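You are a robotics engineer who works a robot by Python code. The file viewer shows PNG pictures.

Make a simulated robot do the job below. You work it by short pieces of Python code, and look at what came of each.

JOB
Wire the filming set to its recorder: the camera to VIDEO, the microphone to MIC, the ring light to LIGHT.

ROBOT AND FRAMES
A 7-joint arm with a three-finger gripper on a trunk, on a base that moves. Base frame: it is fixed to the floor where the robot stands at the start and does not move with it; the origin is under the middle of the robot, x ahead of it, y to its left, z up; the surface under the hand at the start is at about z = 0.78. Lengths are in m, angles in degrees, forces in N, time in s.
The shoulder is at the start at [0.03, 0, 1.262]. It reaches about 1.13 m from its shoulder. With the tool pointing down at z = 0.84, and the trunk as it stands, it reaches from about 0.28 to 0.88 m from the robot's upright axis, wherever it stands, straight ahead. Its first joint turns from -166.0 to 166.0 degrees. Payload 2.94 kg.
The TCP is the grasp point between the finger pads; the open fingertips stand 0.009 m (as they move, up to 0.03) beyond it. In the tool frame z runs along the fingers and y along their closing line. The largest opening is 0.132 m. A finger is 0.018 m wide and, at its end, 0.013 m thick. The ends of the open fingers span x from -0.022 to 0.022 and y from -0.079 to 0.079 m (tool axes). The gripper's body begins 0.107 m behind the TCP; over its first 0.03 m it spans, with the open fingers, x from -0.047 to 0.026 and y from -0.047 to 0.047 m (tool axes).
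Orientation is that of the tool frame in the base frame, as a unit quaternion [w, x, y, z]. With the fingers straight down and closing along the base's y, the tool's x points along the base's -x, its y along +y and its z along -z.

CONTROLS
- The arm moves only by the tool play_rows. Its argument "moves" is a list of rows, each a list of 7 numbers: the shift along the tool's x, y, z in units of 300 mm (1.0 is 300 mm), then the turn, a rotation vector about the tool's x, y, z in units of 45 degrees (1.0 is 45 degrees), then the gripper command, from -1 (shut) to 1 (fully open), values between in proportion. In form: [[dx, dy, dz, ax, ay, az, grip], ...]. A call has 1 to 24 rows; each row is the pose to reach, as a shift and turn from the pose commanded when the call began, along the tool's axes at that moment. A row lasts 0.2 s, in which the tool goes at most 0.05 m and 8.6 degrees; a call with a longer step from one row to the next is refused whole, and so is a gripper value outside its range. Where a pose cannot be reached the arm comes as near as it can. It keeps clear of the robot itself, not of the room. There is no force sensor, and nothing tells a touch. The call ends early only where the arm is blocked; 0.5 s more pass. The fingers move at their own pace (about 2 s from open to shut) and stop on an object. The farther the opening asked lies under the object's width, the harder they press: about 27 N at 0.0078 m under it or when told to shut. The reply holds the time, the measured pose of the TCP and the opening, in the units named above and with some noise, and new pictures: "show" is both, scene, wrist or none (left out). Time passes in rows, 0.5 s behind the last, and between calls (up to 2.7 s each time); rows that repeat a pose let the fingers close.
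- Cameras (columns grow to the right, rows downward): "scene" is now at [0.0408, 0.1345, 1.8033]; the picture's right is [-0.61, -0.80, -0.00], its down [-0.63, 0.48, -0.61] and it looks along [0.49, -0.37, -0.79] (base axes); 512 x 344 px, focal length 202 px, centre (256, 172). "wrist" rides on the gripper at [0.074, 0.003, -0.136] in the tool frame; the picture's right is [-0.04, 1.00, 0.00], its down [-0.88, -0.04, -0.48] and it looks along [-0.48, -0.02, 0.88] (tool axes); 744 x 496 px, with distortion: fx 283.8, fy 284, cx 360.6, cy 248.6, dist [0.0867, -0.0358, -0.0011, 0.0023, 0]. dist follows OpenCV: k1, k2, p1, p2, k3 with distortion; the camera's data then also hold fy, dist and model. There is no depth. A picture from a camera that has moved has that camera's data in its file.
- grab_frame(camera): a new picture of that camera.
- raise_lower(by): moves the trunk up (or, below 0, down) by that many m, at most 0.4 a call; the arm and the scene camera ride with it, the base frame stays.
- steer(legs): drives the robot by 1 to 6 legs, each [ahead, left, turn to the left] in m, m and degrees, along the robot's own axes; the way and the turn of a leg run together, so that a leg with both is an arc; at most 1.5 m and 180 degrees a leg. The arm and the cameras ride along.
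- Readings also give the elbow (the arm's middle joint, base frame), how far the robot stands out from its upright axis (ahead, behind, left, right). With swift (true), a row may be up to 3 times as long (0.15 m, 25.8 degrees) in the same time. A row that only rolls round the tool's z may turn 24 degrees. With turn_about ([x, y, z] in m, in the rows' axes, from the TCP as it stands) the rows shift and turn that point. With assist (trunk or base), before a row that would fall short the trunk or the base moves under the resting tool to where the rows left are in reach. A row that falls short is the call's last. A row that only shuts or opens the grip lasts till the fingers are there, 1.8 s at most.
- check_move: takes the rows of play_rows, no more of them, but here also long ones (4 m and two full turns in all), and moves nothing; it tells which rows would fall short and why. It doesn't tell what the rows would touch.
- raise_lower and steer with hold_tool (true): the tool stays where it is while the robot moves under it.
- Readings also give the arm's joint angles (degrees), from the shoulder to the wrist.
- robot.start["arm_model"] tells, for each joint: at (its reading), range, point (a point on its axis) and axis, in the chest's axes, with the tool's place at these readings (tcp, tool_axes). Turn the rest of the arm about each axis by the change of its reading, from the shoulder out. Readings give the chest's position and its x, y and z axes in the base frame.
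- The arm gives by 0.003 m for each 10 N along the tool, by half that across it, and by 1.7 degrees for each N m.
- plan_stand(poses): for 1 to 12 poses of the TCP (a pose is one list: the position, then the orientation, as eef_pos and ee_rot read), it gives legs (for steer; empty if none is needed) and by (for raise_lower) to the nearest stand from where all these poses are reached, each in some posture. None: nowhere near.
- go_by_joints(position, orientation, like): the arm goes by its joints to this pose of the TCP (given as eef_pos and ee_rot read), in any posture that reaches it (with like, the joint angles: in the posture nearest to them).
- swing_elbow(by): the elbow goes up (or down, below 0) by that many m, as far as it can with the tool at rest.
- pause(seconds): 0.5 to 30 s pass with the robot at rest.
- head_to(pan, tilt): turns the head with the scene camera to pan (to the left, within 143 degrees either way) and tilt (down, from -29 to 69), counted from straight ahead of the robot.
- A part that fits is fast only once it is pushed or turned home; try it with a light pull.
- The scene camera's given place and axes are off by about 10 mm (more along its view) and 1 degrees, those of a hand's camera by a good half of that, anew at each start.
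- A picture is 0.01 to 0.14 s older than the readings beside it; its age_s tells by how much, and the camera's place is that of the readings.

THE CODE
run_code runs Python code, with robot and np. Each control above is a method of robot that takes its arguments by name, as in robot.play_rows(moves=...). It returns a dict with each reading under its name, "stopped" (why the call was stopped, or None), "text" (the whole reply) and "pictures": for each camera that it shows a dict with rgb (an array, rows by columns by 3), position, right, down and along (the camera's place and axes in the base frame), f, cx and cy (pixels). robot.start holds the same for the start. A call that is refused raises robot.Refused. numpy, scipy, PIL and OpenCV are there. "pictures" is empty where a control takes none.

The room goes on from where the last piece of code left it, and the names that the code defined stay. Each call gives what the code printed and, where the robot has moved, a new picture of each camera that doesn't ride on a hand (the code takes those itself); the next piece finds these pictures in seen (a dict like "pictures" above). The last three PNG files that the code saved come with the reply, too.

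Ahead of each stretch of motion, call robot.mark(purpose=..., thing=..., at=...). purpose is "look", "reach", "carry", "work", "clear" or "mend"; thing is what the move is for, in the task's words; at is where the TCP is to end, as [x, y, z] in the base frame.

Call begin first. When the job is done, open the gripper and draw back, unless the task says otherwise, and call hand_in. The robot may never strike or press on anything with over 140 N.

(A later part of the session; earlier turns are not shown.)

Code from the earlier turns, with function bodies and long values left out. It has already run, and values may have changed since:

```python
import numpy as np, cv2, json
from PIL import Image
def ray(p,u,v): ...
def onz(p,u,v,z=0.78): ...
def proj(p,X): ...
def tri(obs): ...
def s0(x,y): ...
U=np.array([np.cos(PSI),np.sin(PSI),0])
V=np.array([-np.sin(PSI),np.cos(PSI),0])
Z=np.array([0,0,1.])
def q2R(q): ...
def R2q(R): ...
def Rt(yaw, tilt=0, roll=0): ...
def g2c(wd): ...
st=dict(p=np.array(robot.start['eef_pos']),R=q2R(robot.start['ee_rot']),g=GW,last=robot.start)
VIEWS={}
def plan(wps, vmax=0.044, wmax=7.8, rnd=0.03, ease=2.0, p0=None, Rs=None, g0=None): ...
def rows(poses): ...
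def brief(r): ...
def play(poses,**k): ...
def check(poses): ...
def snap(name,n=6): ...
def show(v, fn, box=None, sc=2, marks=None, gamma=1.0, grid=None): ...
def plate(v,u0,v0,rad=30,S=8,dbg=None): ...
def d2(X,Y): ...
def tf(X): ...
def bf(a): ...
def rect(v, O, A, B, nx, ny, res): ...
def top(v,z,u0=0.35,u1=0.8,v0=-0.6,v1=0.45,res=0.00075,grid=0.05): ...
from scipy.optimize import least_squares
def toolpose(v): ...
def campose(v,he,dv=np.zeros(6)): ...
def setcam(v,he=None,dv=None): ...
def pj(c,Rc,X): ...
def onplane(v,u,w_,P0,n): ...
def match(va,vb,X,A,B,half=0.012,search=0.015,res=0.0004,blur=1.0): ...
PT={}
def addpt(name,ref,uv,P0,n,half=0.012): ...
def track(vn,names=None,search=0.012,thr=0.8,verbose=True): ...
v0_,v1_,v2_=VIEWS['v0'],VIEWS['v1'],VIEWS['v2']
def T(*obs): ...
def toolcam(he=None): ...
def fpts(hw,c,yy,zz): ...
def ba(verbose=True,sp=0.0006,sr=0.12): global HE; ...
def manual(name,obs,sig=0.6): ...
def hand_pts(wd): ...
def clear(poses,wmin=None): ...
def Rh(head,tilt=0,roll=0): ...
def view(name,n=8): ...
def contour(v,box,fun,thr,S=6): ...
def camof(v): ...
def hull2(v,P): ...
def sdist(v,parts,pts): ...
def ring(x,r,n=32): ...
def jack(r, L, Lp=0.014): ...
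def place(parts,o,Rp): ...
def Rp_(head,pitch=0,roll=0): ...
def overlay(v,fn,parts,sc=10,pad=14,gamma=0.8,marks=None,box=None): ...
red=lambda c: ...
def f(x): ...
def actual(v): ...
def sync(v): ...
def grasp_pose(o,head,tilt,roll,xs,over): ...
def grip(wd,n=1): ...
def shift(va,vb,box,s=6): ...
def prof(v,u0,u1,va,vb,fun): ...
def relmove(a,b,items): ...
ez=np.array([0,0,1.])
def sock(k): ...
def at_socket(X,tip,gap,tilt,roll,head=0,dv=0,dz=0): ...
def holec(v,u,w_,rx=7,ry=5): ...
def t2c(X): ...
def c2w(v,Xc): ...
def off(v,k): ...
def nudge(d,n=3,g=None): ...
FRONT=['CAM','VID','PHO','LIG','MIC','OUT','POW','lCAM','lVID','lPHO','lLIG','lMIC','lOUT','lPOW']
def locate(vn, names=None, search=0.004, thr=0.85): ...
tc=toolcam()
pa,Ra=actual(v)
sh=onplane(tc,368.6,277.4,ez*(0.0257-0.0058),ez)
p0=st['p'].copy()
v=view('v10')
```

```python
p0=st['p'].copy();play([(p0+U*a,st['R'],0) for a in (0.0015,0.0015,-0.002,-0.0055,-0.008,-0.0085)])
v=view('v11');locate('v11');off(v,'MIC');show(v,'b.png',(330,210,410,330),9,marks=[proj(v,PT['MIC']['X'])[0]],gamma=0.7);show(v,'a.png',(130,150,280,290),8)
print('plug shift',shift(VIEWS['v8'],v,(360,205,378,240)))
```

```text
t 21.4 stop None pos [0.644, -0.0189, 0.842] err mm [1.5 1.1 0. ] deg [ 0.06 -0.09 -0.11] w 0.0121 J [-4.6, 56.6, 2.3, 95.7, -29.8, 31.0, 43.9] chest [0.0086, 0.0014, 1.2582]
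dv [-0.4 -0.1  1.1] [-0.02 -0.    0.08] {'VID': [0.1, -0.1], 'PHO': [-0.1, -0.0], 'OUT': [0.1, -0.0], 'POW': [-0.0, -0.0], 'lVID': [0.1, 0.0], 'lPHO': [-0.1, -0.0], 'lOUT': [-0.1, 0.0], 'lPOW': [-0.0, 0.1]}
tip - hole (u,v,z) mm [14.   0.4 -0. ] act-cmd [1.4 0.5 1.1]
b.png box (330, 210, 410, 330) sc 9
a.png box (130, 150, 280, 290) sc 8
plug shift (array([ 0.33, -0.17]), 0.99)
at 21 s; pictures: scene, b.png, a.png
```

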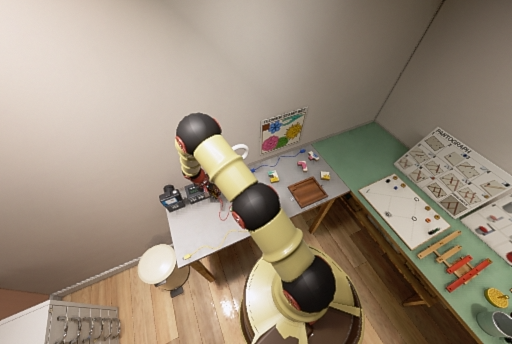

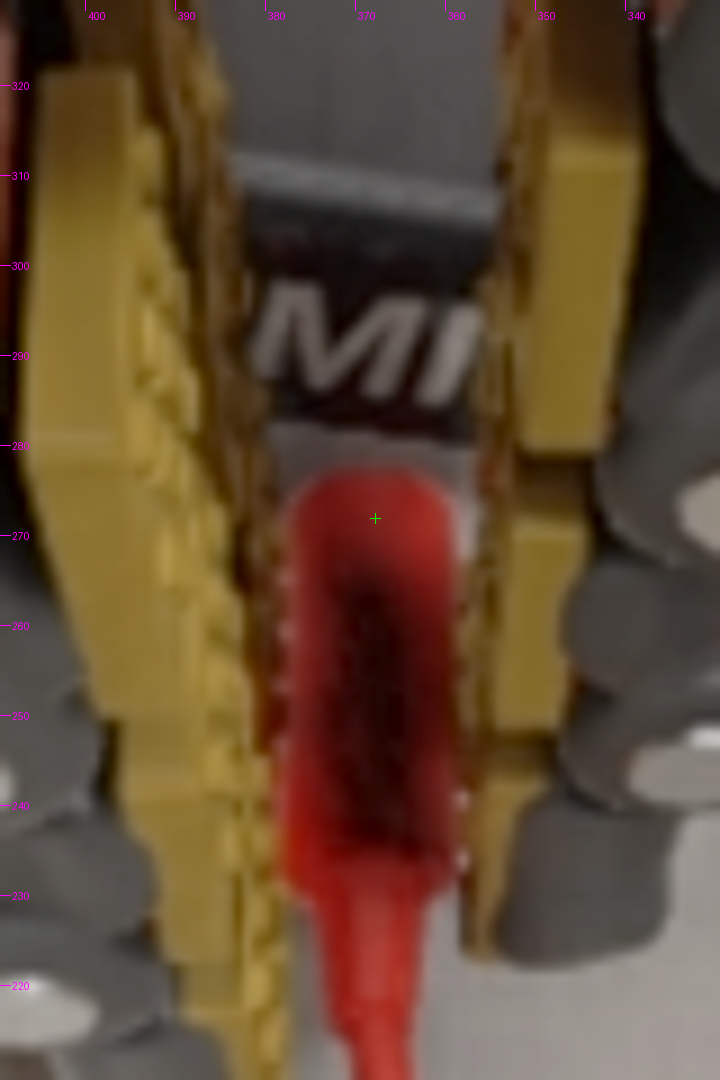

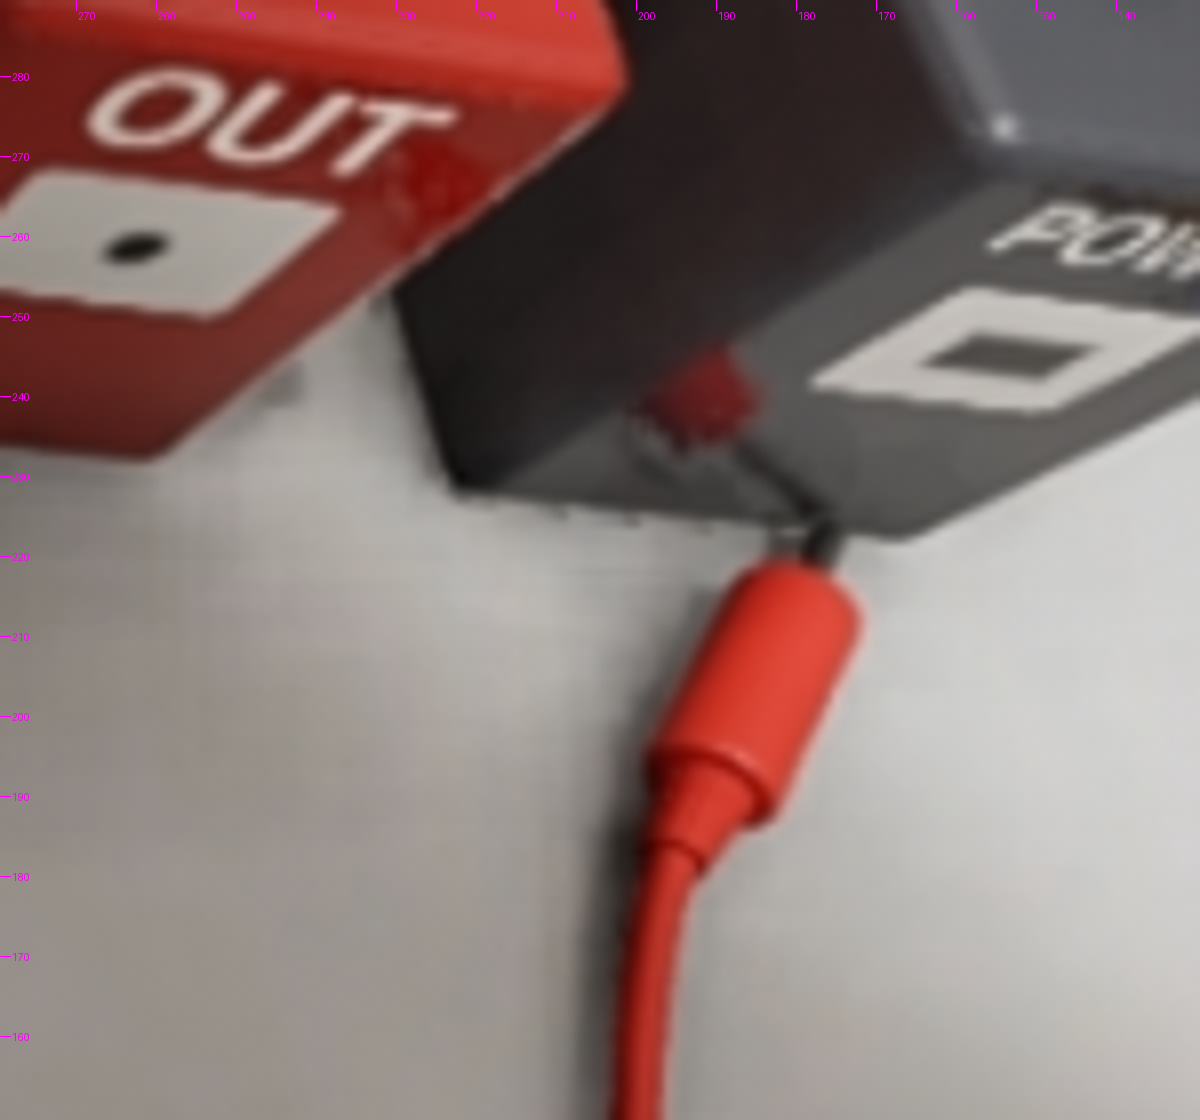

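```python
def jack(r=0.0058,L=0.028,Lp=0.0138):
    return [np.r_[ring(0,r-0.0007),ring(-0.0007,r),ring(-L+0.0007,r),ring(-L,r-0.0007)],np.r_[ring(-L,0.004),ring(-L-0.009,0.0028)],np.r_[ring(0,0.00175),ring(Lp-0.001,0.0017),ring(Lp,0.0006)]]
def fitjack(cs,x0,z=0.7862,freez=False):
    def f(x):
        parts=place(jack(),bf([x[0],x[1],x[3]]),Rp_(x[2]*1000))
        return np.concatenate([sdist(VIEWS[k],parts[:2],c)/np.sqrt(len(c)/20)/0.4 for k,c in cs.items()]+[[(x[3]-z)/(0.003 if freez else 0.0001)]])
    s=least_squares(f,[x0[0],x0[1],x0[2]/1000,z],x_scale=0.001,diff_step=1e-4,loss='soft_l1');x=s.x;print('shoulder',x[[0,1,3]],'head',round(x[2]*1000,1),'cost',round(s.cost,1))
    return bf([x[0],x[1],x[3]]),x[2]*1000
v=VIEWS['v11'];A=tf(onz(v,179,214,0.786));B=tf(onz(v,191,190,0.786));hd=np.degrees(np.arctan2(A[1]-B[1],A[0]-B[0]));print(A,B,hd)
oR,hR=fitjack({'v11':contour(v,(165,184,205,226),red,0.5)},[A[0],A[1],hd])
overlay(v,'a.png',place(jack(),oR,Rp_(hR)))
ss=np.array([robot.grab_frame(camera='scene')['pictures']['scene']['rgb'] for i in range(8)],float).mean(0).astype(np.uint8)
Image.fromarray(ss).crop((165,130,265,240)).resize((1000,1100),Image.BICUBIC).save('c.png')
for n,xy in dict(ringbot=(728,247),ringL=(573,70),ringR=(860,70),ringin=(722,198),ringinL=(628,70)).items(): print(n,tf(onplane(v1_,*d2(*xy),0.686*U,U)))
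print('pole',T(('v1',*d2(737,440)),('v2',*d2(1196,482)),('v9',*d2(1214,384))),'mic top',T(('v1',*d2(541,226)),('v2',*d2(1108,148))))
top(v,0.786,0.48,0.70,-0.16,0.25,0.0003,0.02).save('b.png')
```

```text
[ 0.6466 -0.0497  0.786 ] [ 0.6248 -0.0293  0.786 ] -43.21110705363544
shoulder [ 0.6464 -0.0486  0.7862] head -42.7 cost 11.7
a.png box (157, 166, 213, 239) sc 10
ringbot [ 0.686  -0.0452  0.9737]
ringL [0.686  0.0149 1.0438]
ringR [ 0.686  -0.1042  1.0439]
ringin [ 0.686  -0.0435  0.9962]
ringinL [ 0.686  -0.0076  1.044 ]
pole (array([ 0.6869, -0.045 ,  0.8477]), [0.0007, 0.0006, 0.0002]) mic top (array([0.6834, 0.0443, 0.9844]), [0.0, 0.0])
at 21 s; pictures: a.png, c.png, b.png
```

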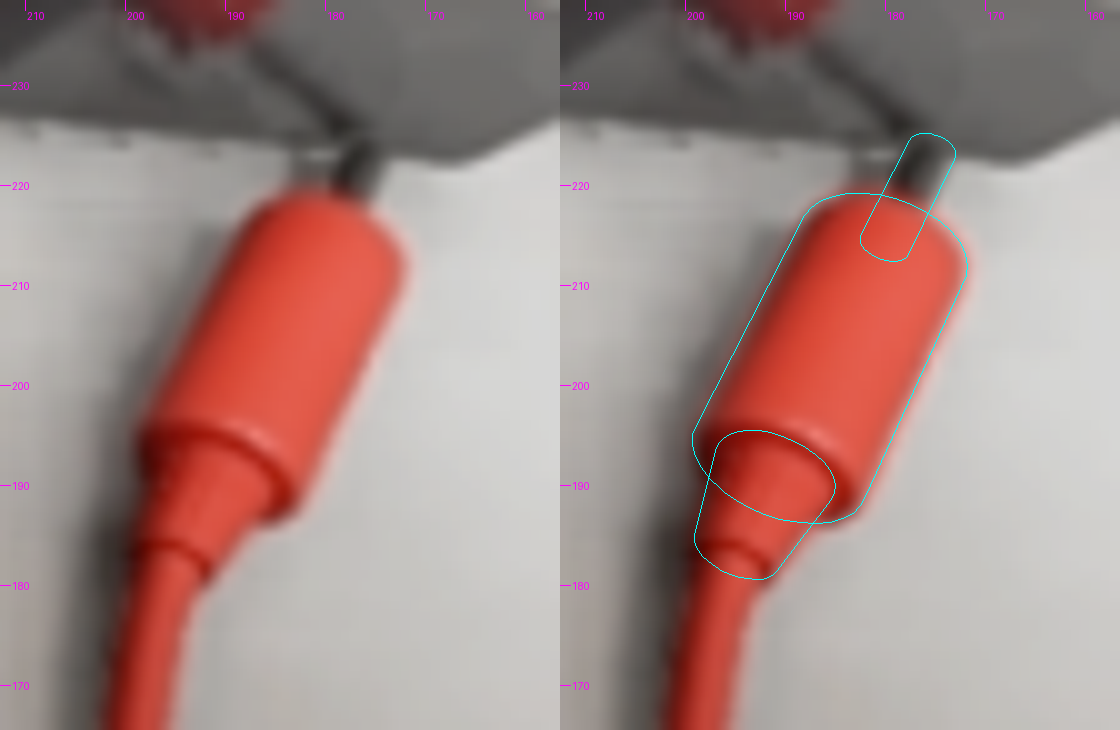

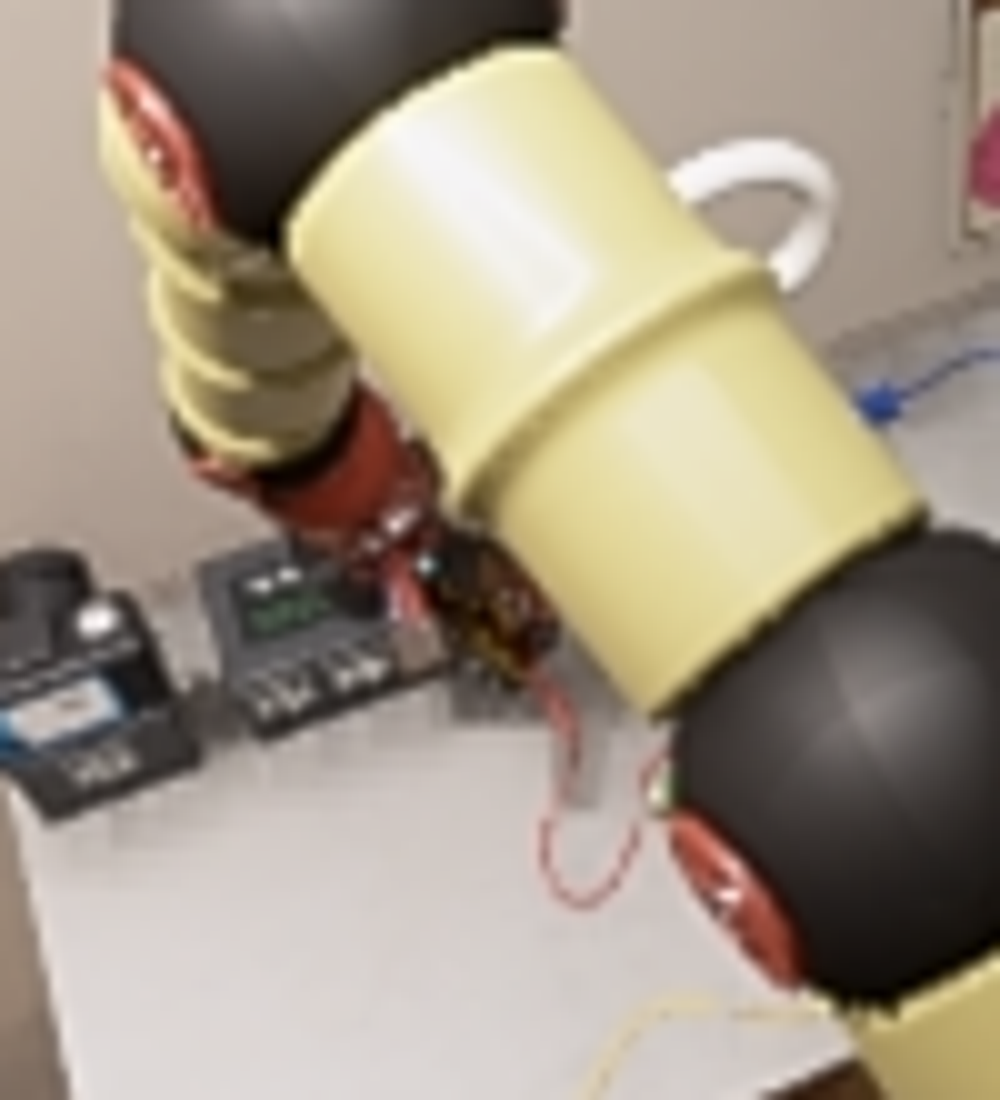

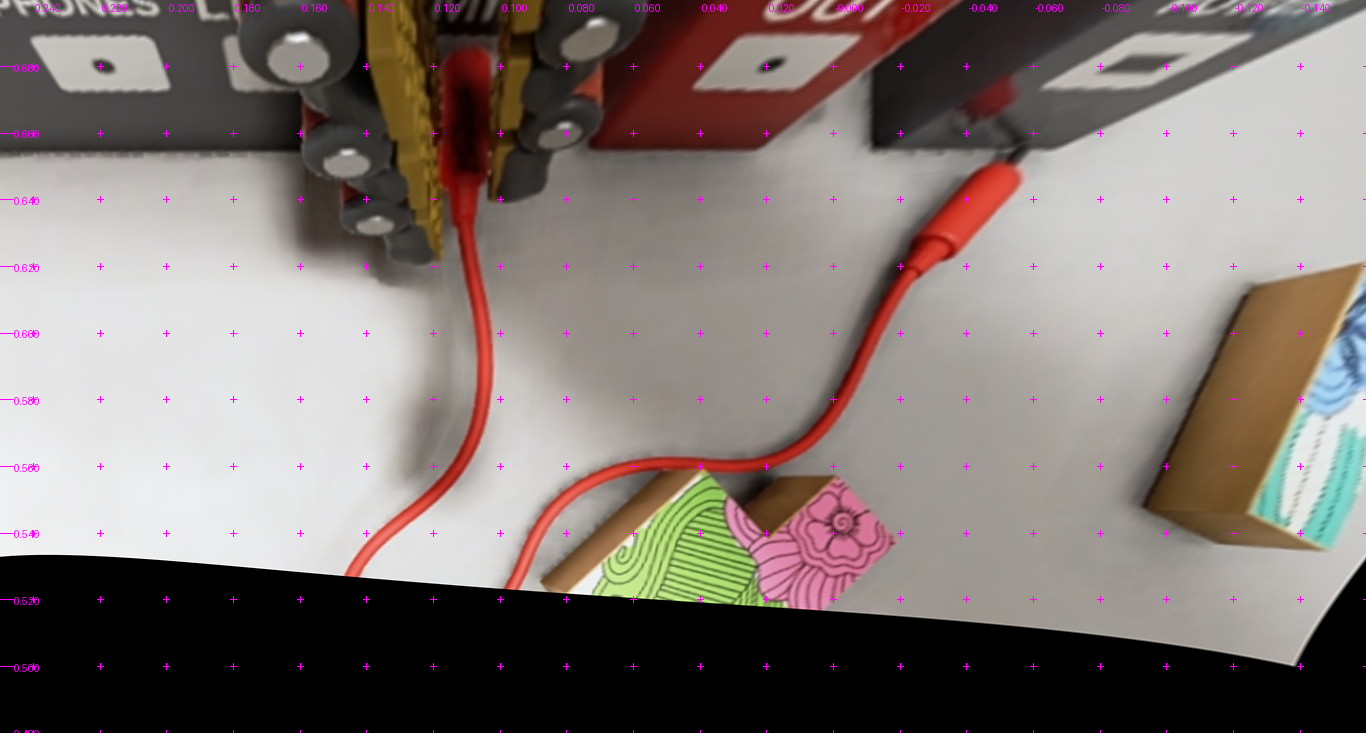

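```python
def hand_pts(wd):
    P=[]
    for z in np.arange(0.028,-0.108,-0.004):
        o=wd/2+np.interp(z,[-0.06,-0.03,-0.002,0.006,0.028],[0.0205,0.0195,0.019,0.0135,0.013]) if z>-0.06 else np.interp(z,[-0.107,-0.06],[max(0.04,min(0.047,wd/2+0.02)),wd/2+0.0205])
        for x in (-0.022,-0.011,0,0.011,0.022): P+= [(x,o,z),(x,min(o,wd/2),z)]
        for x in (-0.009,0,0.009): P+= [(x,-o,z),(x,-min(o,wd/2),z)]
    for z in (-0.107,-0.122,-0.137,-0.15):
        for x in np.linspace(-0.047,0.026,9):
            for y in np.linspace(-0.047,0.047,11): P.append((x,y,z))
    for z in np.arange(-0.33,-0.137,0.008):
        r_=0.048 if z>-0.21 else 0.056
        for a in np.arange(0,6.28,0.2): P.append((r_*np.cos(a),r_*np.sin(a),z))
    for x in (0.05,0.075,0.1):
        for y in (-0.03,0,0.03):
            for z in (-0.165,-0.125): P.append((x,y,z))
    return np.array(P)
def dbox(a,b): return lambda P:np.linalg.norm(np.maximum(np.maximum(np.array(a)-P,P-np.array(b)),0),axis=1)
def dcap(a,b,r):
    a,b=np.array(a),np.array(b)
    def f(P):
        t=np.clip((P-a)@(b-a)/((b-a)@(b-a)),0,1);return np.linalg.norm(P-a-t[:,None]*(b-a),axis=1)-r
    return f
OB=dict(rec=dbox([0.656,0.094,0],[0.74,0.276,0.85]),camb=dbox([0.6555,0.305,0],[0.76,0.395,0.85]),cam=dbox([0.659,0.298,0.85],[0.76,0.402,0.911]),camh=dbox([0.664,0.333,0],[0.72,0.367,0.923]),
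 micb=dbox([0.6565,0.015,0],[0.717,0.075,0.85]),mic=dcap([0.684,0.045,0.885],[0.684,0.045,0.967],0.0235),pow=dbox([0.657,-0.075,0],[0.717,-0.015,0.85]),pole=dcap([0.687,-0.045,0.8],[0.687,-0.045,0.98],0.005),
 ring=lambda P:np.hypot(np.hypot(P[:,1]+0.045,P[:,2]-1.036)-0.05,P[:,0]-0.686)-0.012,wall=dbox([0.787,-2,0],[1,2,2]),table=lambda P:P[:,2]-0.78,
 green=dcap([0.525,0.06,0.78],[0.54,0.015,0.78],0.036),bluefl=dcap([0.555,-0.113,0.785],[0.61,-0.14,0.785],0.021))
def clear(poses,wmin=None,lim=0.03):
    res={}
    for i,(p_,R_,g_) in enumerate(poses):
        P=hand_pts(g_ if wmin is None else wmin)@R_.T+p_;P=np.stack([P@U,P@V,P[:,2]],1)
        for k,f in OB.items():
            d=f(P).min()
            if d<res.get(k,(9,))[0]: res[k]=(round(float(d),4),i)
    print('clear',{k:a for k,a in res.items() if a[0]<lim})
ZTIP=0.028
pg,Rg=grasp_pose(oR,hR,6,3.5,0.029,0.003);pg=pg-Rg[:,1]*0.001
print(tf(pg));clear([(pg,Rg,0.019)])
pre=pg-Rg[:,2]*0.022-0.008*U
z0=st['R'][:,2]
ps=plan([(st['p']-z0*0.018-0.002*U,st['R'],0.019),(bf([0.598,0.105,0.875]),Rh(-6,4,-10),0.019),(bf([0.585,0.02,0.868]),Rh(-30,6,0),0.019),(pre,Rg,0.019)],vmax=0.03,wmax=7,rnd=0.015)
clear(ps,0.019);check(ps)
for rl in (-25,-30,-35,-40):
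    pf,Ri=at_socket(PT['OUT']['X'],np.array([-0.043,0,0.029]),-0.014,6,rl);print(rl);clear([(pf,Ri,0.019)])
    P=hand_pts(0.019)@Ri.T+pf;print(dcap([0.60,0.1186,0.819],[0.656,0.1186,0.819],0.006)(np.stack([P@U,P@V,P[:,2]],1)).min())
```

```text
[ 0.6216 -0.029   0.8103]
clear {'micb': (0.028, 0), 'pow': (0.0006, 0), 'pole': (0.0185, 0), 'ring': (0.0158, 0), 'table': (0.0002, 0)}
clear {'rec': (0.0038, 0), 'micb': (0.0265, 7), 'mic': (0.0196, 6), 'pow': (0.0112, 9), 'pole': (0.0266, 9), 'ring': (0.0149, 9), 'table': (0.022, 9), 'green': (0.0275, 7)}
10 every row is in reach
-25
clear {'rec': (0.012, 0), 'micb': (0.0069, 0), 'mic': (0.0043, 0), 'table': (0.0246, 0)}
0.03246824227701487
-30
clear {'rec': (0.0115, 0), 'micb': (0.0069, 0), 'mic': (0.0123, 0), 'table': (0.0231, 0)}
0.029401145742075523
-35
clear {'rec': (0.0111, 0), 'micb': (0.0069, 0), 'mic': (0.0222, 0), 'table': (0.0217, 0)}
0.025868585130451878
-40
clear {'rec': (0.0109, 0), 'micb': (0.0069, 0), 'table': (0.0204, 0)}
0.021898874385061516
at 21 s; pictures: scene
```

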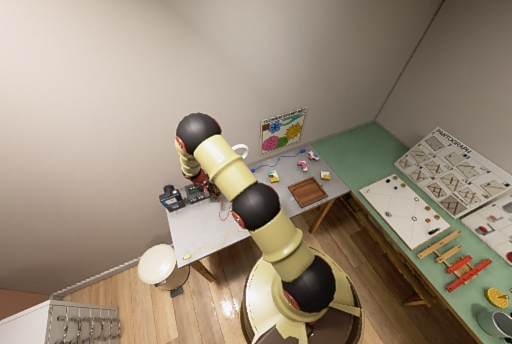

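```python
robot.mark(purpose='clear',thing='red plug in MIC',at=list(map(float,st['p']-z0*0.018)))
grip(0.018)
pg,Rg=grasp_pose(oR,hR+4,6,3.5,0.029,0.003);pg=pg-Rg[:,1]*0.0005;pre=pg-Rg[:,2]*0.022-0.008*U
ps=plan([(st['p']-z0*0.018-0.003*U,st['R'],0.018),(bf([0.598,0.105,0.875]),Rh(-6,4,-10),0.018),(bf([0.585,0.02,0.868]),Rh(-28,6,0),0.018),(pre,Rg,0.018)],vmax=0.028,wmax=7,rnd=0.015)
robot.mark(purpose='reach',thing='red microphone lead, second plug',at=list(map(float,pg)))
play(ps)
v=view('v12');locate('v12',FRONT+['bluefl','teal','yelC']);show(v,'a.png')
oR,hR=fitjack({'v12':contour(v,(345,195,395,280),red,0.5)},[0.646,-0.048,-43])
overlay(v,'b.png',place(jack(),oR,Rp_(hR)))
```

```text
t 22.6 stop None pos [0.6414, -0.0198, 0.843] err mm [-1.1  0.2  1. ] deg [-0.06 -0.19 -0.1 ] w 0.0175 J [-4.6, 56.5, 2.4, 95.9, -30.0, 30.9, 44.2] chest [0.0085, 0.0015, 1.258]
t 25.6 stop None pos [0.5869, -0.1664, 0.8319] err mm [-0.7 -0.  -0.2] deg [-0.15  0.12  0.01] w 0.0175 J [16.4, 50.7, 7.0, 105.5, -4.2, 9.7, 39.6] chest [0.0075, -0.0017, 1.2577]
dv [-0.1 -0.6  0.1] [-0.05  0.05  0.06] {'bluefl': [-1.0, -0.5], 'teal': [0.4, 0.9], 'OUT': [0.1, -0.1], 'lOUT': [-0.0, -0.0]}
a.png box (0, 0, 744, 496) sc 2
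shoulder [ 0.6407 -0.0444  0.7863] head -41.5 cost 464.0
b.png box (353, 194, 400, 287) sc 10
at 26 s; pictures: scene, a.png, b.png
```

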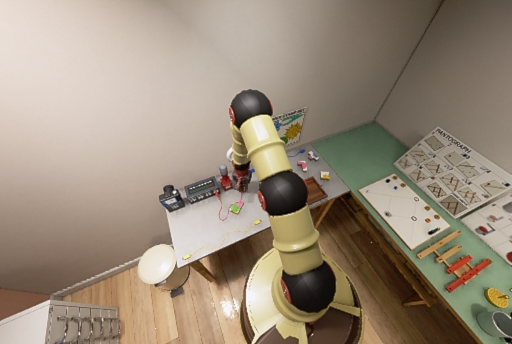

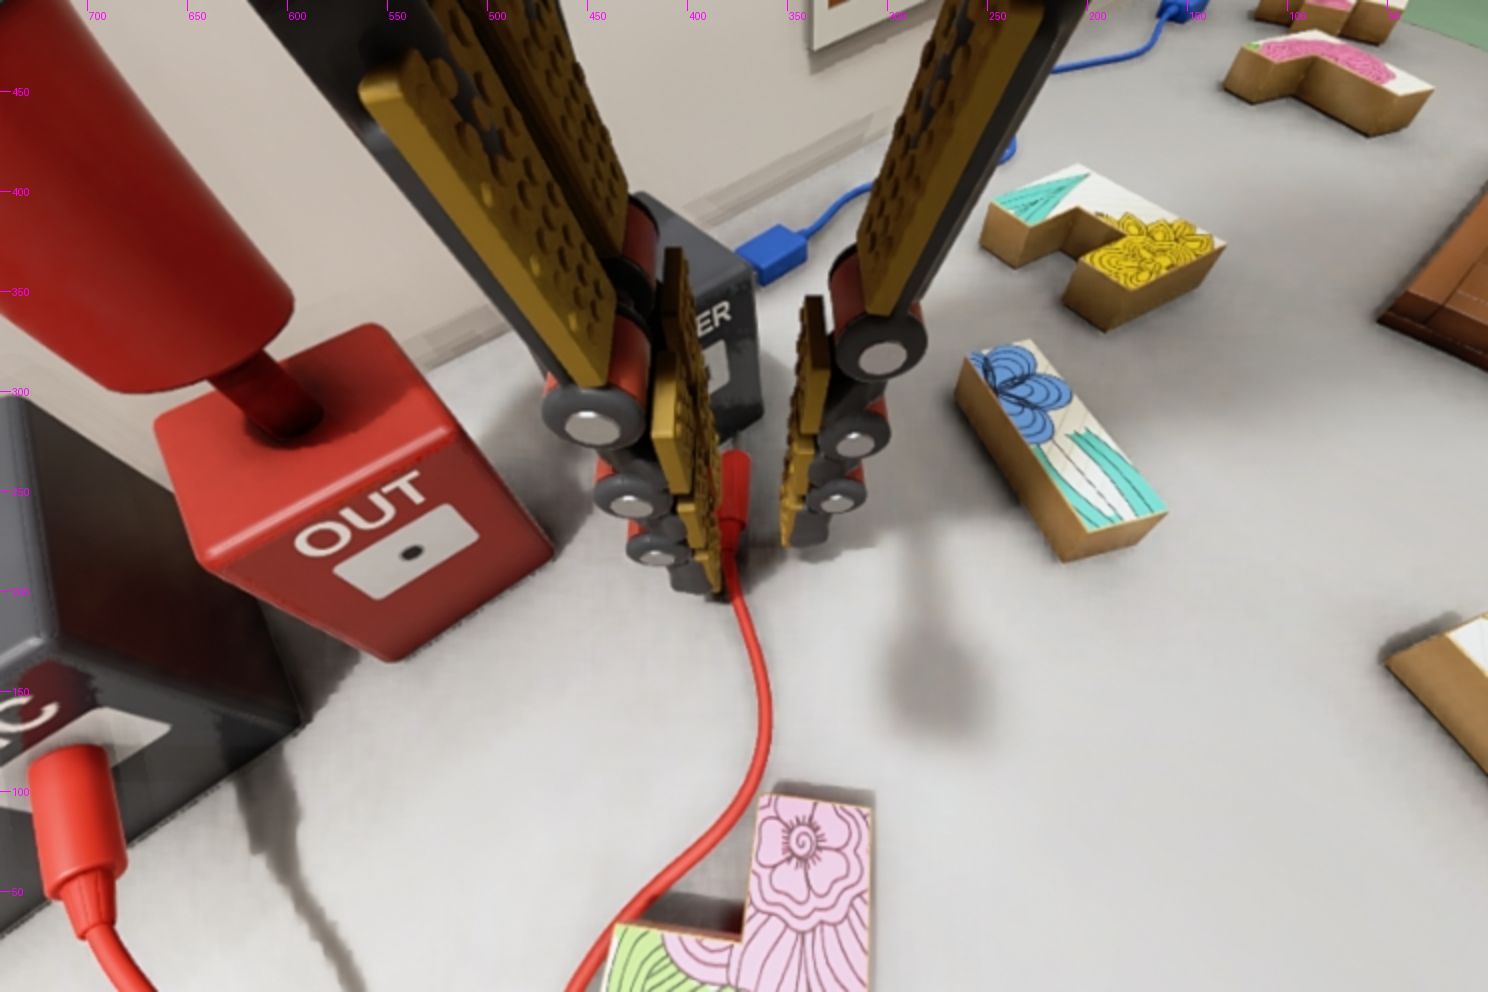

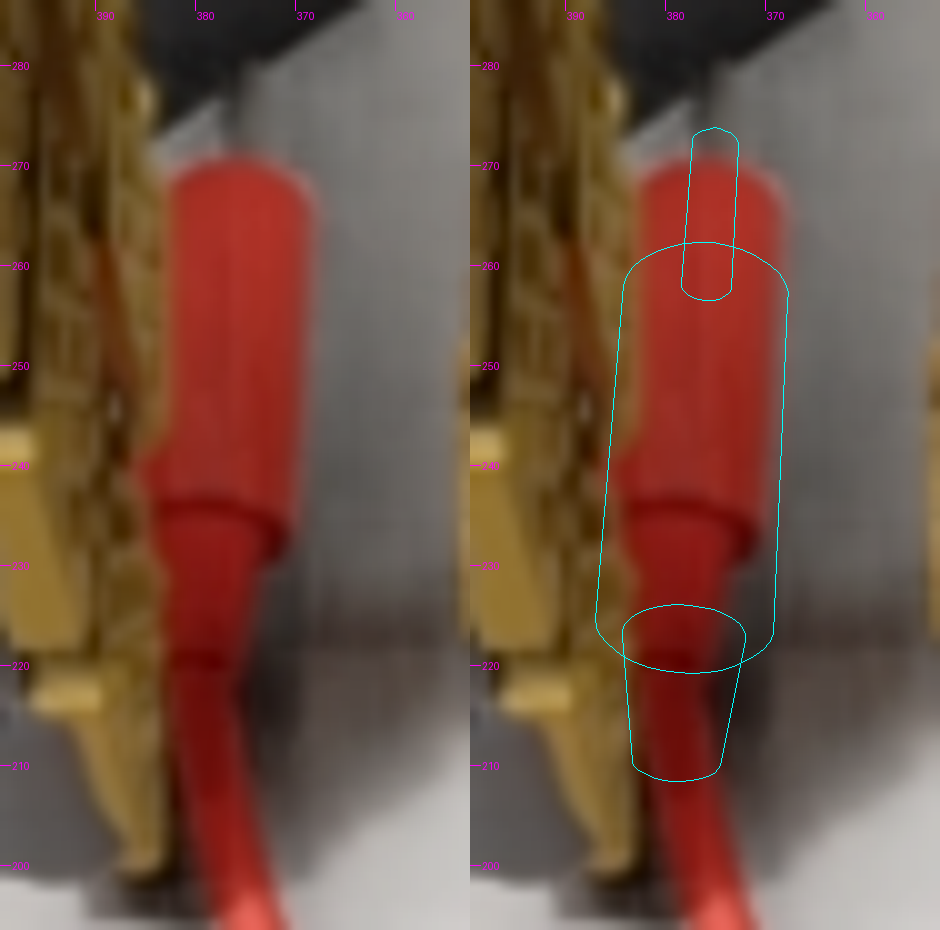

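```python
v=VIEWS['v12']
red2=lambda c:(c[...,0]-1.6*c[...,1])/(c[...,0]+c[...,1]+60)
c=contour(v,(360,216,392,280),red2,0.45);c=c[(c[:,0]<381.5)&(c[:,1]>221)]
oR,hR=fitjack({'v12':c},[0.6464,-0.0486,-42.7])
overlay(v,'b.png',place(jack(),oR,Rp_(hR)))
pg,Rg=grasp_pose(oR,hR+4,6,3.5,0.029,0.003);pg=pg-Rg[:,1]*0.0003
clear([(pg,Rg,0.0175)]);print(tf(pg),tf(actual(v)[0]-st['p'])*1e3)
print([(Rg.T@(oR+Rp_(hR)[:,0]*a-pg)*1e3).round(1) for a in (0,-0.028,-0.037)])
print('face foot',[tf(onz(v,*d2(*xy),0.781)) for xy in [(390,661),(553,555),(760,419)]])
```

```text
shoulder [ 0.6467 -0.0482  0.7862] head -41.4 cost 2.5
b.png box (355, 204, 401, 294) sc 10
clear {'pow': (0.0026, 0), 'pole': (0.0212, 0), 'ring': (0.0177, 0), 'table': (0.0003, 0)}
[ 0.6205 -0.0304  0.8103] [-0.0989 -0.2183  0.5202]
[array([-28.9,   0.3,  27.4]), array([-1.1,  2.2, 24.6]), array([ 7.8,  2.9, 23.7])]
face foot [array([0.6601, 0.0718, 0.781 ]), array([0.6595, 0.019 , 0.781 ]), array([ 0.6586, -0.0704,  0.781 ])]
at 26 s; pictures: b.png
```

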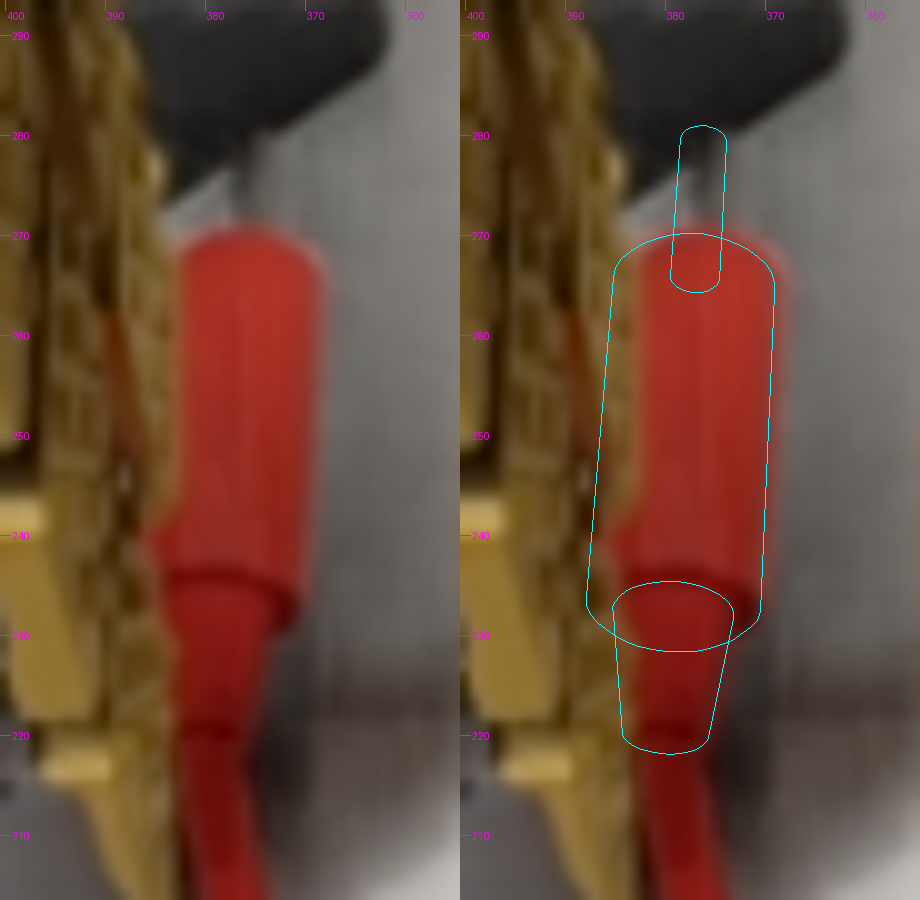

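```python
pg,Rg=grasp_pose(oR,hR+3,6,3.5,0.0285,0.003);pg=pg+Rg[:,1]*0.0006
clear([(pg,Rg,0.0175)]);pc=pg-0.0007*Z
ps=plan([(pc-Rg[:,2]*0.011,Rg,0.018),(pc,Rg,0.018)],vmax=0.008,rnd=0.003);print(len(ps))
robot.mark(purpose='reach',thing='red microphone lead, second plug',at=list(map(float,pg)))
play(ps)
v=view('v13');locate('v13',FRONT+['bluefl','teal','yelC']);pa,Ra=actual(v);print('act-goal',tf(pa-pg)*1e3)
print([(Ra.T@(oR+Rp_(hR)[:,0]*a-pa)*1e3).round(1) for a in (0.0138,0,-0.028,-0.037)])
overlay(v,'b.png',place(jack(),oR,Rp_(hR)),box=(335,190,405,310),sc=8)
```

```text
clear {'micb': (0.029, 0), 'pow': (0.0013, 0), 'pole': (0.0202, 0), 'ring': (0.0168, 0), 'table': (0.0003, 0)}
6
t 27.0 stop None pos [0.5977, -0.1667, 0.81] err mm [-1.5  2.   0.3] deg [-0.15  0.12 -0.23] w 0.0175 J [16.2, 53.7, 7.2, 102.4, -4.4, 9.6, 40.0] chest [0.0079, -0.0016, 1.2577]
dv [-0.4  0.2  0.5] [ 0.03 -0.01 -0.07] {'bluefl': [0.4, 0.2], 'teal': [-0.4, -0.3], 'OUT': [0.1, 0.0], 'lOUT': [-0.0, 0.0]}
act-goal [-1.7253  1.502   0.6791]
[array([-44.3,  -1.1,  29.6]), array([-30.6,  -0.4,  28.2]), array([-2.7,  0.8, 25.4]), array([ 6.2,  1.2, 24.5])]
b.png box (335, 190, 405, 310) sc 8
at 27 s; pictures: scene, b.png
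```

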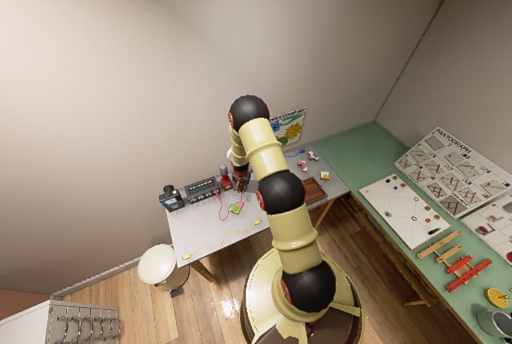

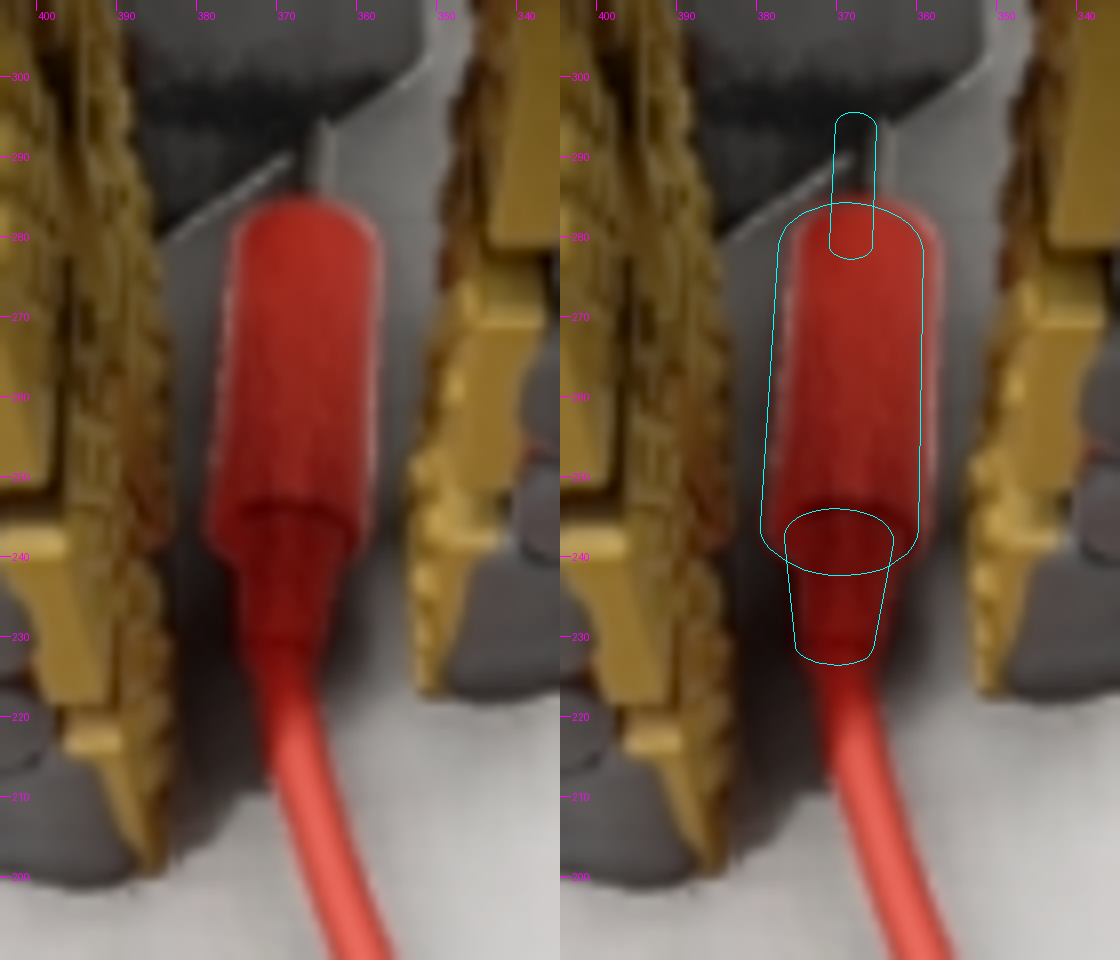

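```python
a=Rp_(hR+3)[:,0];p1=st['p']+a*0.0024-Rg[:,1]*0.0009-0.0007*Z
play([(p1,st['R'],0.018),(p1,st['R'],0.018),(p1,st['R'],0.0)])
v=view('v14');locate('v14',FRONT+['bluefl','teal','yelC']);pa,Ra=actual(v);print('act-goal',tf(pa-pg)*1e3)
print([(Ra.T@(oR+Rp_(hR)[:,0]*a-pa)*1e3).round(1) for a in (0.0138,0,-0.028,-0.037)])
overlay(v,'b.png',place(jack(),oR,Rp_(hR)),box=(335,190,405,310),sc=8,gamma=0.6)
```

```text
t 28.5 stop None pos [0.5985, -0.1696, 0.8099] err mm [-1.5  1.5  1. ] deg [-0.13  0.24  0.28] w 0.0118 J [16.5, 53.9, 7.1, 102.0, -3.6, 10.0, 38.4] chest [0.0076, -0.0017, 1.2577]
dv [-0.3 -0.7 -0.1] [ 0.04 -0.01 -0.12] {'bluefl': [0.8, 0.4], 'teal': [-0.5, -0.6], 'OUT': [0.0, 0.1], 'lOUT': [-0.1, 0.0]}
act-goal [-0.2542 -1.4817 -0.2178]
[array([-41.5,   0.1,  28.4]), array([-27.7,   0.8,  27. ]), array([ 0.1,  2.3, 24.2]), array([ 9. ,  2.8, 23.4])]
b.png box (335, 190, 405, 310) sc 8
at 29 s; pictures: scene, b.png
```

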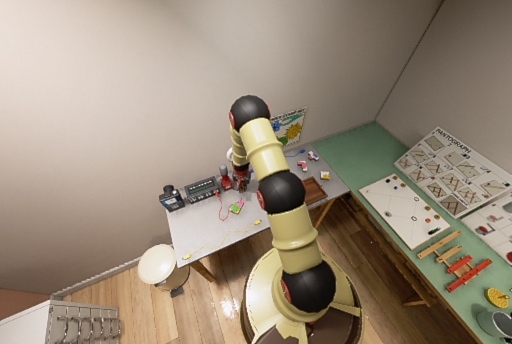

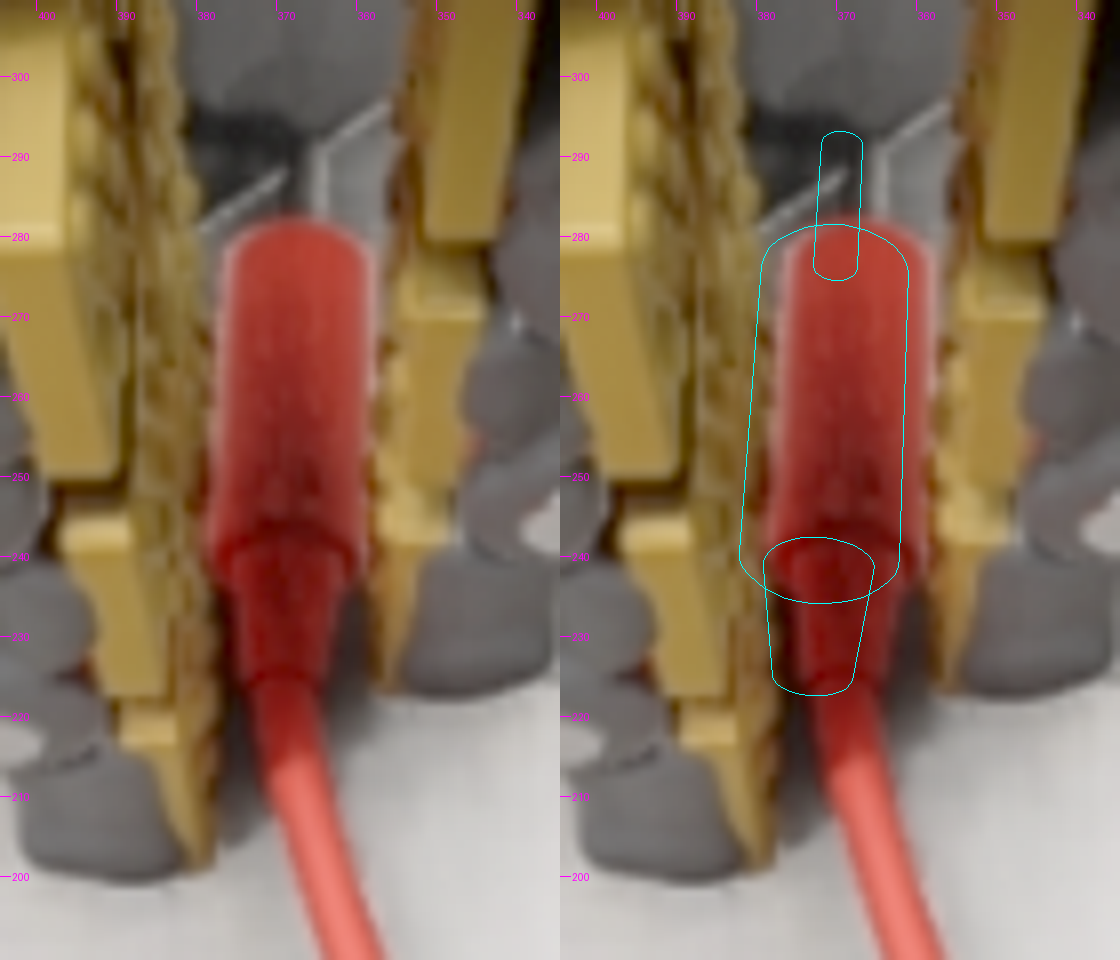

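```python
def R_for(at,roll):
    # tool orientation that lays the plug's axis (at, tool frame) along U, rolled about it
    at=at/np.linalg.norm(at);y=np.array([0,1.,0]);y=y-at*(y@at);y/=np.linalg.norm(y);A=np.c_[at,y,np.cross(at,y)]
    return Rp_(0,0,roll)@A.T
def axis_t(tilt,yaw=0): return np.array([-np.cos(np.radians(tilt))*np.cos(np.radians(yaw)),np.sin(np.radians(yaw)),np.sin(np.radians(tilt))])
print(np.abs(R_for(axis_t(2),-15)-Rh(0,2,-15)).max())
tip=np.array([-0.042,-0.0012,0.0277]);Ri=R_for(axis_t(6,-1.5),-33);pi_=PT['OUT']['X']-0.007*U-Ri@tip-0.001*Z
ps=plan([(st['p']-0.008*U+0.016*Z,st['R'],0),(bf([0.597,-0.002,0.848]),Rh(-25,6,-8),0),(pi_-0.016*U+0.004*Z,Rh(-2,6,-31),0),(pi_,Ri,0)],vmax=0.022,wmax=6.5,rnd=0.01)
clear(ps,0.012);check(ps)
robot.mark(purpose='carry',thing='red microphone lead, plug to microphone',at=list(map(float,pi_)))
play(ps)
v=view('v15');locate('v15',FRONT+['bluefl','teal']);show(v,'a.png');show(v,'b.png',(335,210,405,330),9,marks=[proj(v,PT['OUT']['X'])[0]],gamma=0.7)
print('plug shift',shift(VIEWS['v14'],v,(361,222,376,250)))
```

```text
5.551115123125783e-17
clear {'micb': (0.0268, 3), 'mic': (0.0055, 4), 'pow': (0.004, 0), 'pole': (0.0195, 0), 'ring': (0.0135, 1), 'table': (0.0036, 0), 'green': (0.0137, 7)}
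12 every row is in reach
t 32.0 stop None pos [0.6015, -0.0785, 0.837] err mm [-0.8  1.6 -0.7] deg [-0.19  0.18  0.08] w 0.0118 J [-6.7, 54.0, 12.0, 95.3, -57.7, 40.0, 68.6] chest [0.0079, 0.0017, 1.2587]
dv [-1.   0.1  0.3] [ 0.15 -0.06  0.08] {'bluefl': [0.0, -0.1], 'teal': [0.0, 0.1], 'PHO': [0.2, 0.2], 'LIG': [-0.2, -0.3], 'POW': [-0.1, -0.0], 'lPOW': [-0.0, 0.0]}
a.png box (0, 0, 744, 496) sc 2
b.png box (335, 210, 405, 330) sc 9
plug shift (array([-3.67, -1.67]), 0.07)
at 32 s; pictures: scene, a.png, b.png
```

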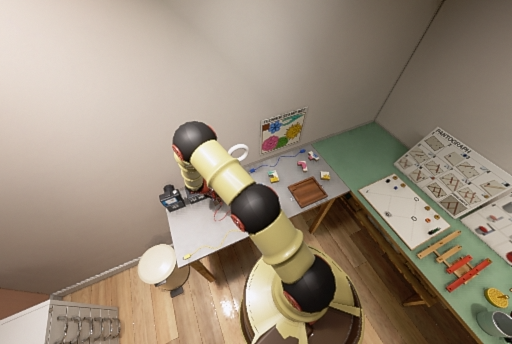

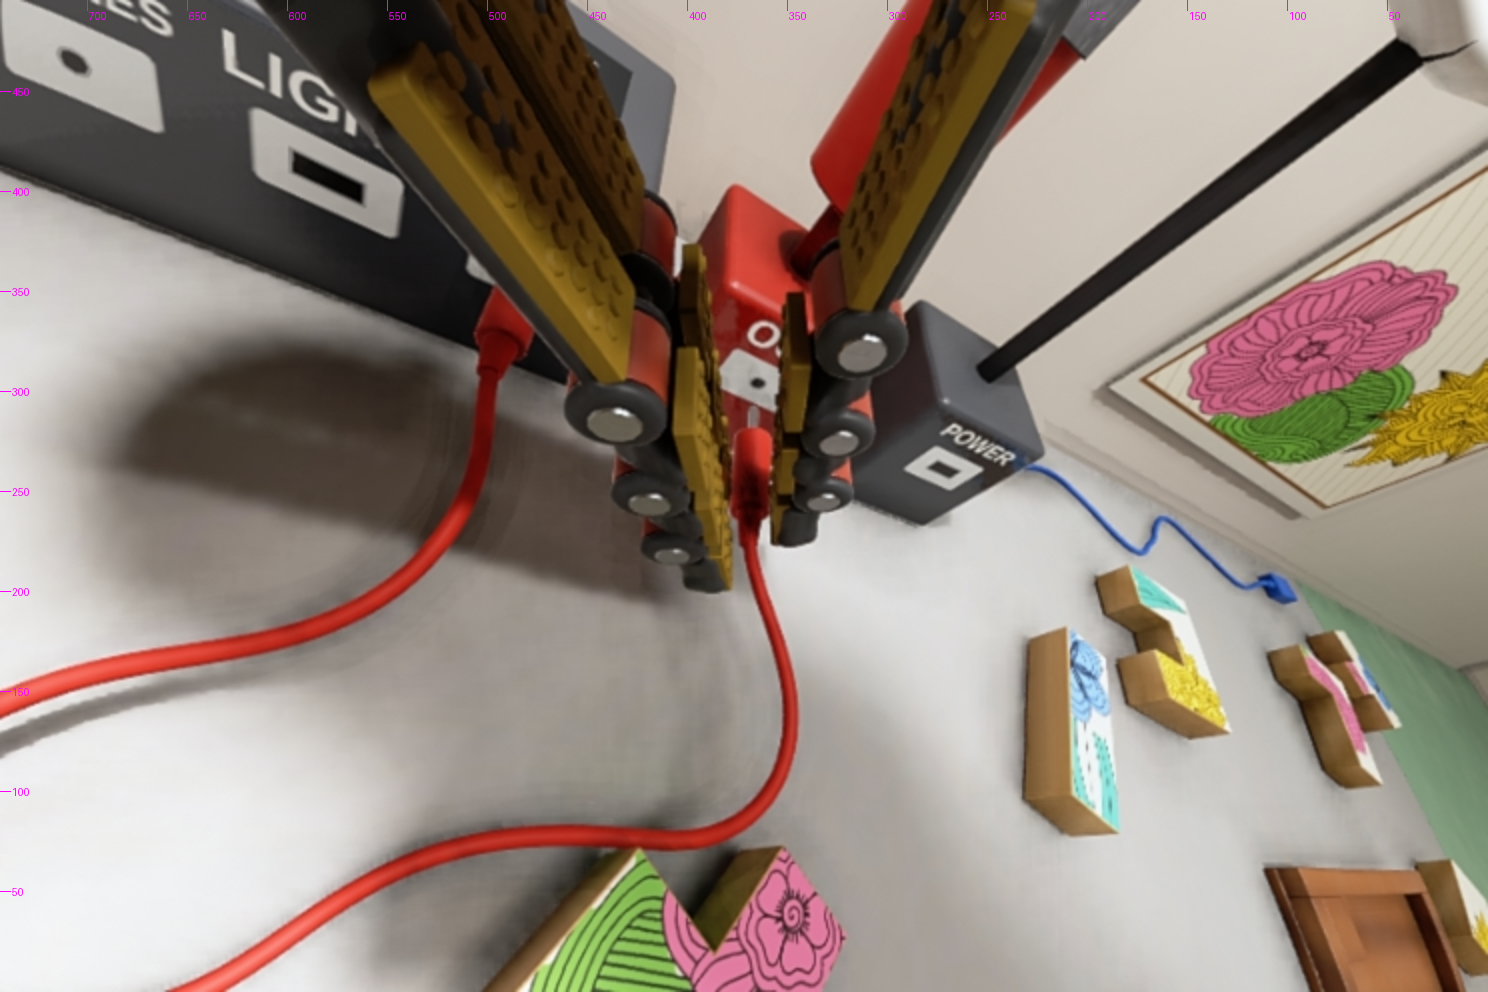

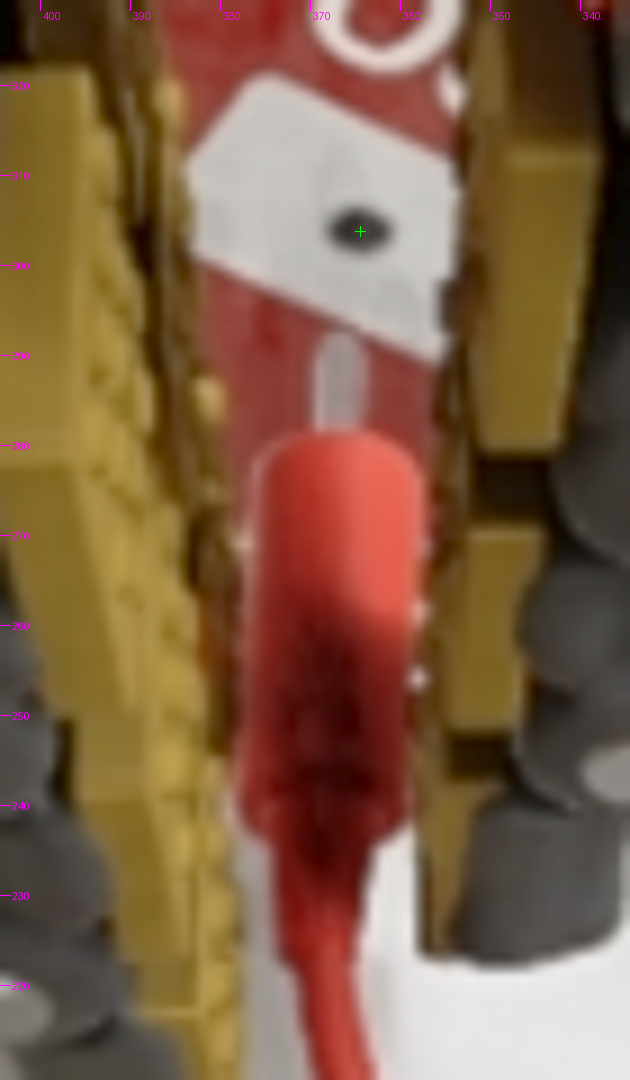

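```python
v=VIEWS['v15'];h=holec(v,364.6,303.8);PT['OUT']['obs']['v15']=(*h,0.3);track('v15',['PHO','LIG','POW','lPOW','bluefl','teal'],search=0.003,thr=0.85);ba(False)
for k in ('CAM','VID','PHO','LIG','MIC','OUT','POW'): print(k,tf(PT[k]['X']))
tc=toolcam()
t_=onplane(tc,366.6,292.6,ez*0.0282,ez);s_=onplane(tc,369.3,223.0,ez*0.023,ez);print(t_,s_,np.linalg.norm(t_-s_),np.degrees(np.arctan2(t_[1]-s_[1],s_[0]-t_[0])))
TIPC=t2c(t_);d=off(v,'OUT');pa,Ra=actual(v);print('axis',tf(Ra@(t_-s_)/np.linalg.norm(t_-s_)))
def held(parts,tip,at,Lp):
    at=at/np.linalg.norm(at);y=np.array([0,1.,0]);y=y-at*(y@at);y/=np.linalg.norm(y);A=np.c_[at,y,np.cross(at,y)]
    return place(parts,tip-at*Lp,A)
vt=dict(tc);vt['rgb']=v['rgb'];overlay(vt,'b.png',held(jack(),t_-0.0003*(t_-s_)/0.05,t_-s_,0.0138),gamma=0.6)
```

```text
v15 [('bluefl', 0.91, [-0.1, 0.1]), ('teal', 0.88, [-0.1, -0.7]), ('PHO', 0.94, [-0.2, -0.2]), ('LIG', 0.97, [0.2, 0.3]), ('POW', 0.99, [0.1, 0.0]), ('lPOW', 0.97, [-0.0, -0.0])]
HE mm [-0.8 -4.3 13. ] deg [ 0.26  0.03 -0.7 ] ztip 0.008 sd [0.4 0.4 1. ] [0.11 0.15 0.08] cost 10.1 n 73
CAM [0.6556 0.3495 0.8198]
VID [0.6555 0.2502 0.8202]
PHO [0.6577 0.207  0.8181]
LIG [0.6569 0.1626 0.819 ]
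MIC [0.6568 0.1186 0.8192]
OUT [0.6568 0.0448 0.8193]
POW [ 0.6572 -0.0452  0.819 ]
[-0.0414 -0.0016  0.0282] [0.0104 0.0008 0.023 ] 0.05213606862552715 -2.6332218433147148
tip - hole (u,v,z) mm [-9.2  0.5 -1.7] act-cmd [-1.4  1.2 -0.5]
axis [ 0.9998 -0.0127  0.0144]
b.png box (344, 208, 392, 306) sc 10
at 32 s; pictures: b.png
```

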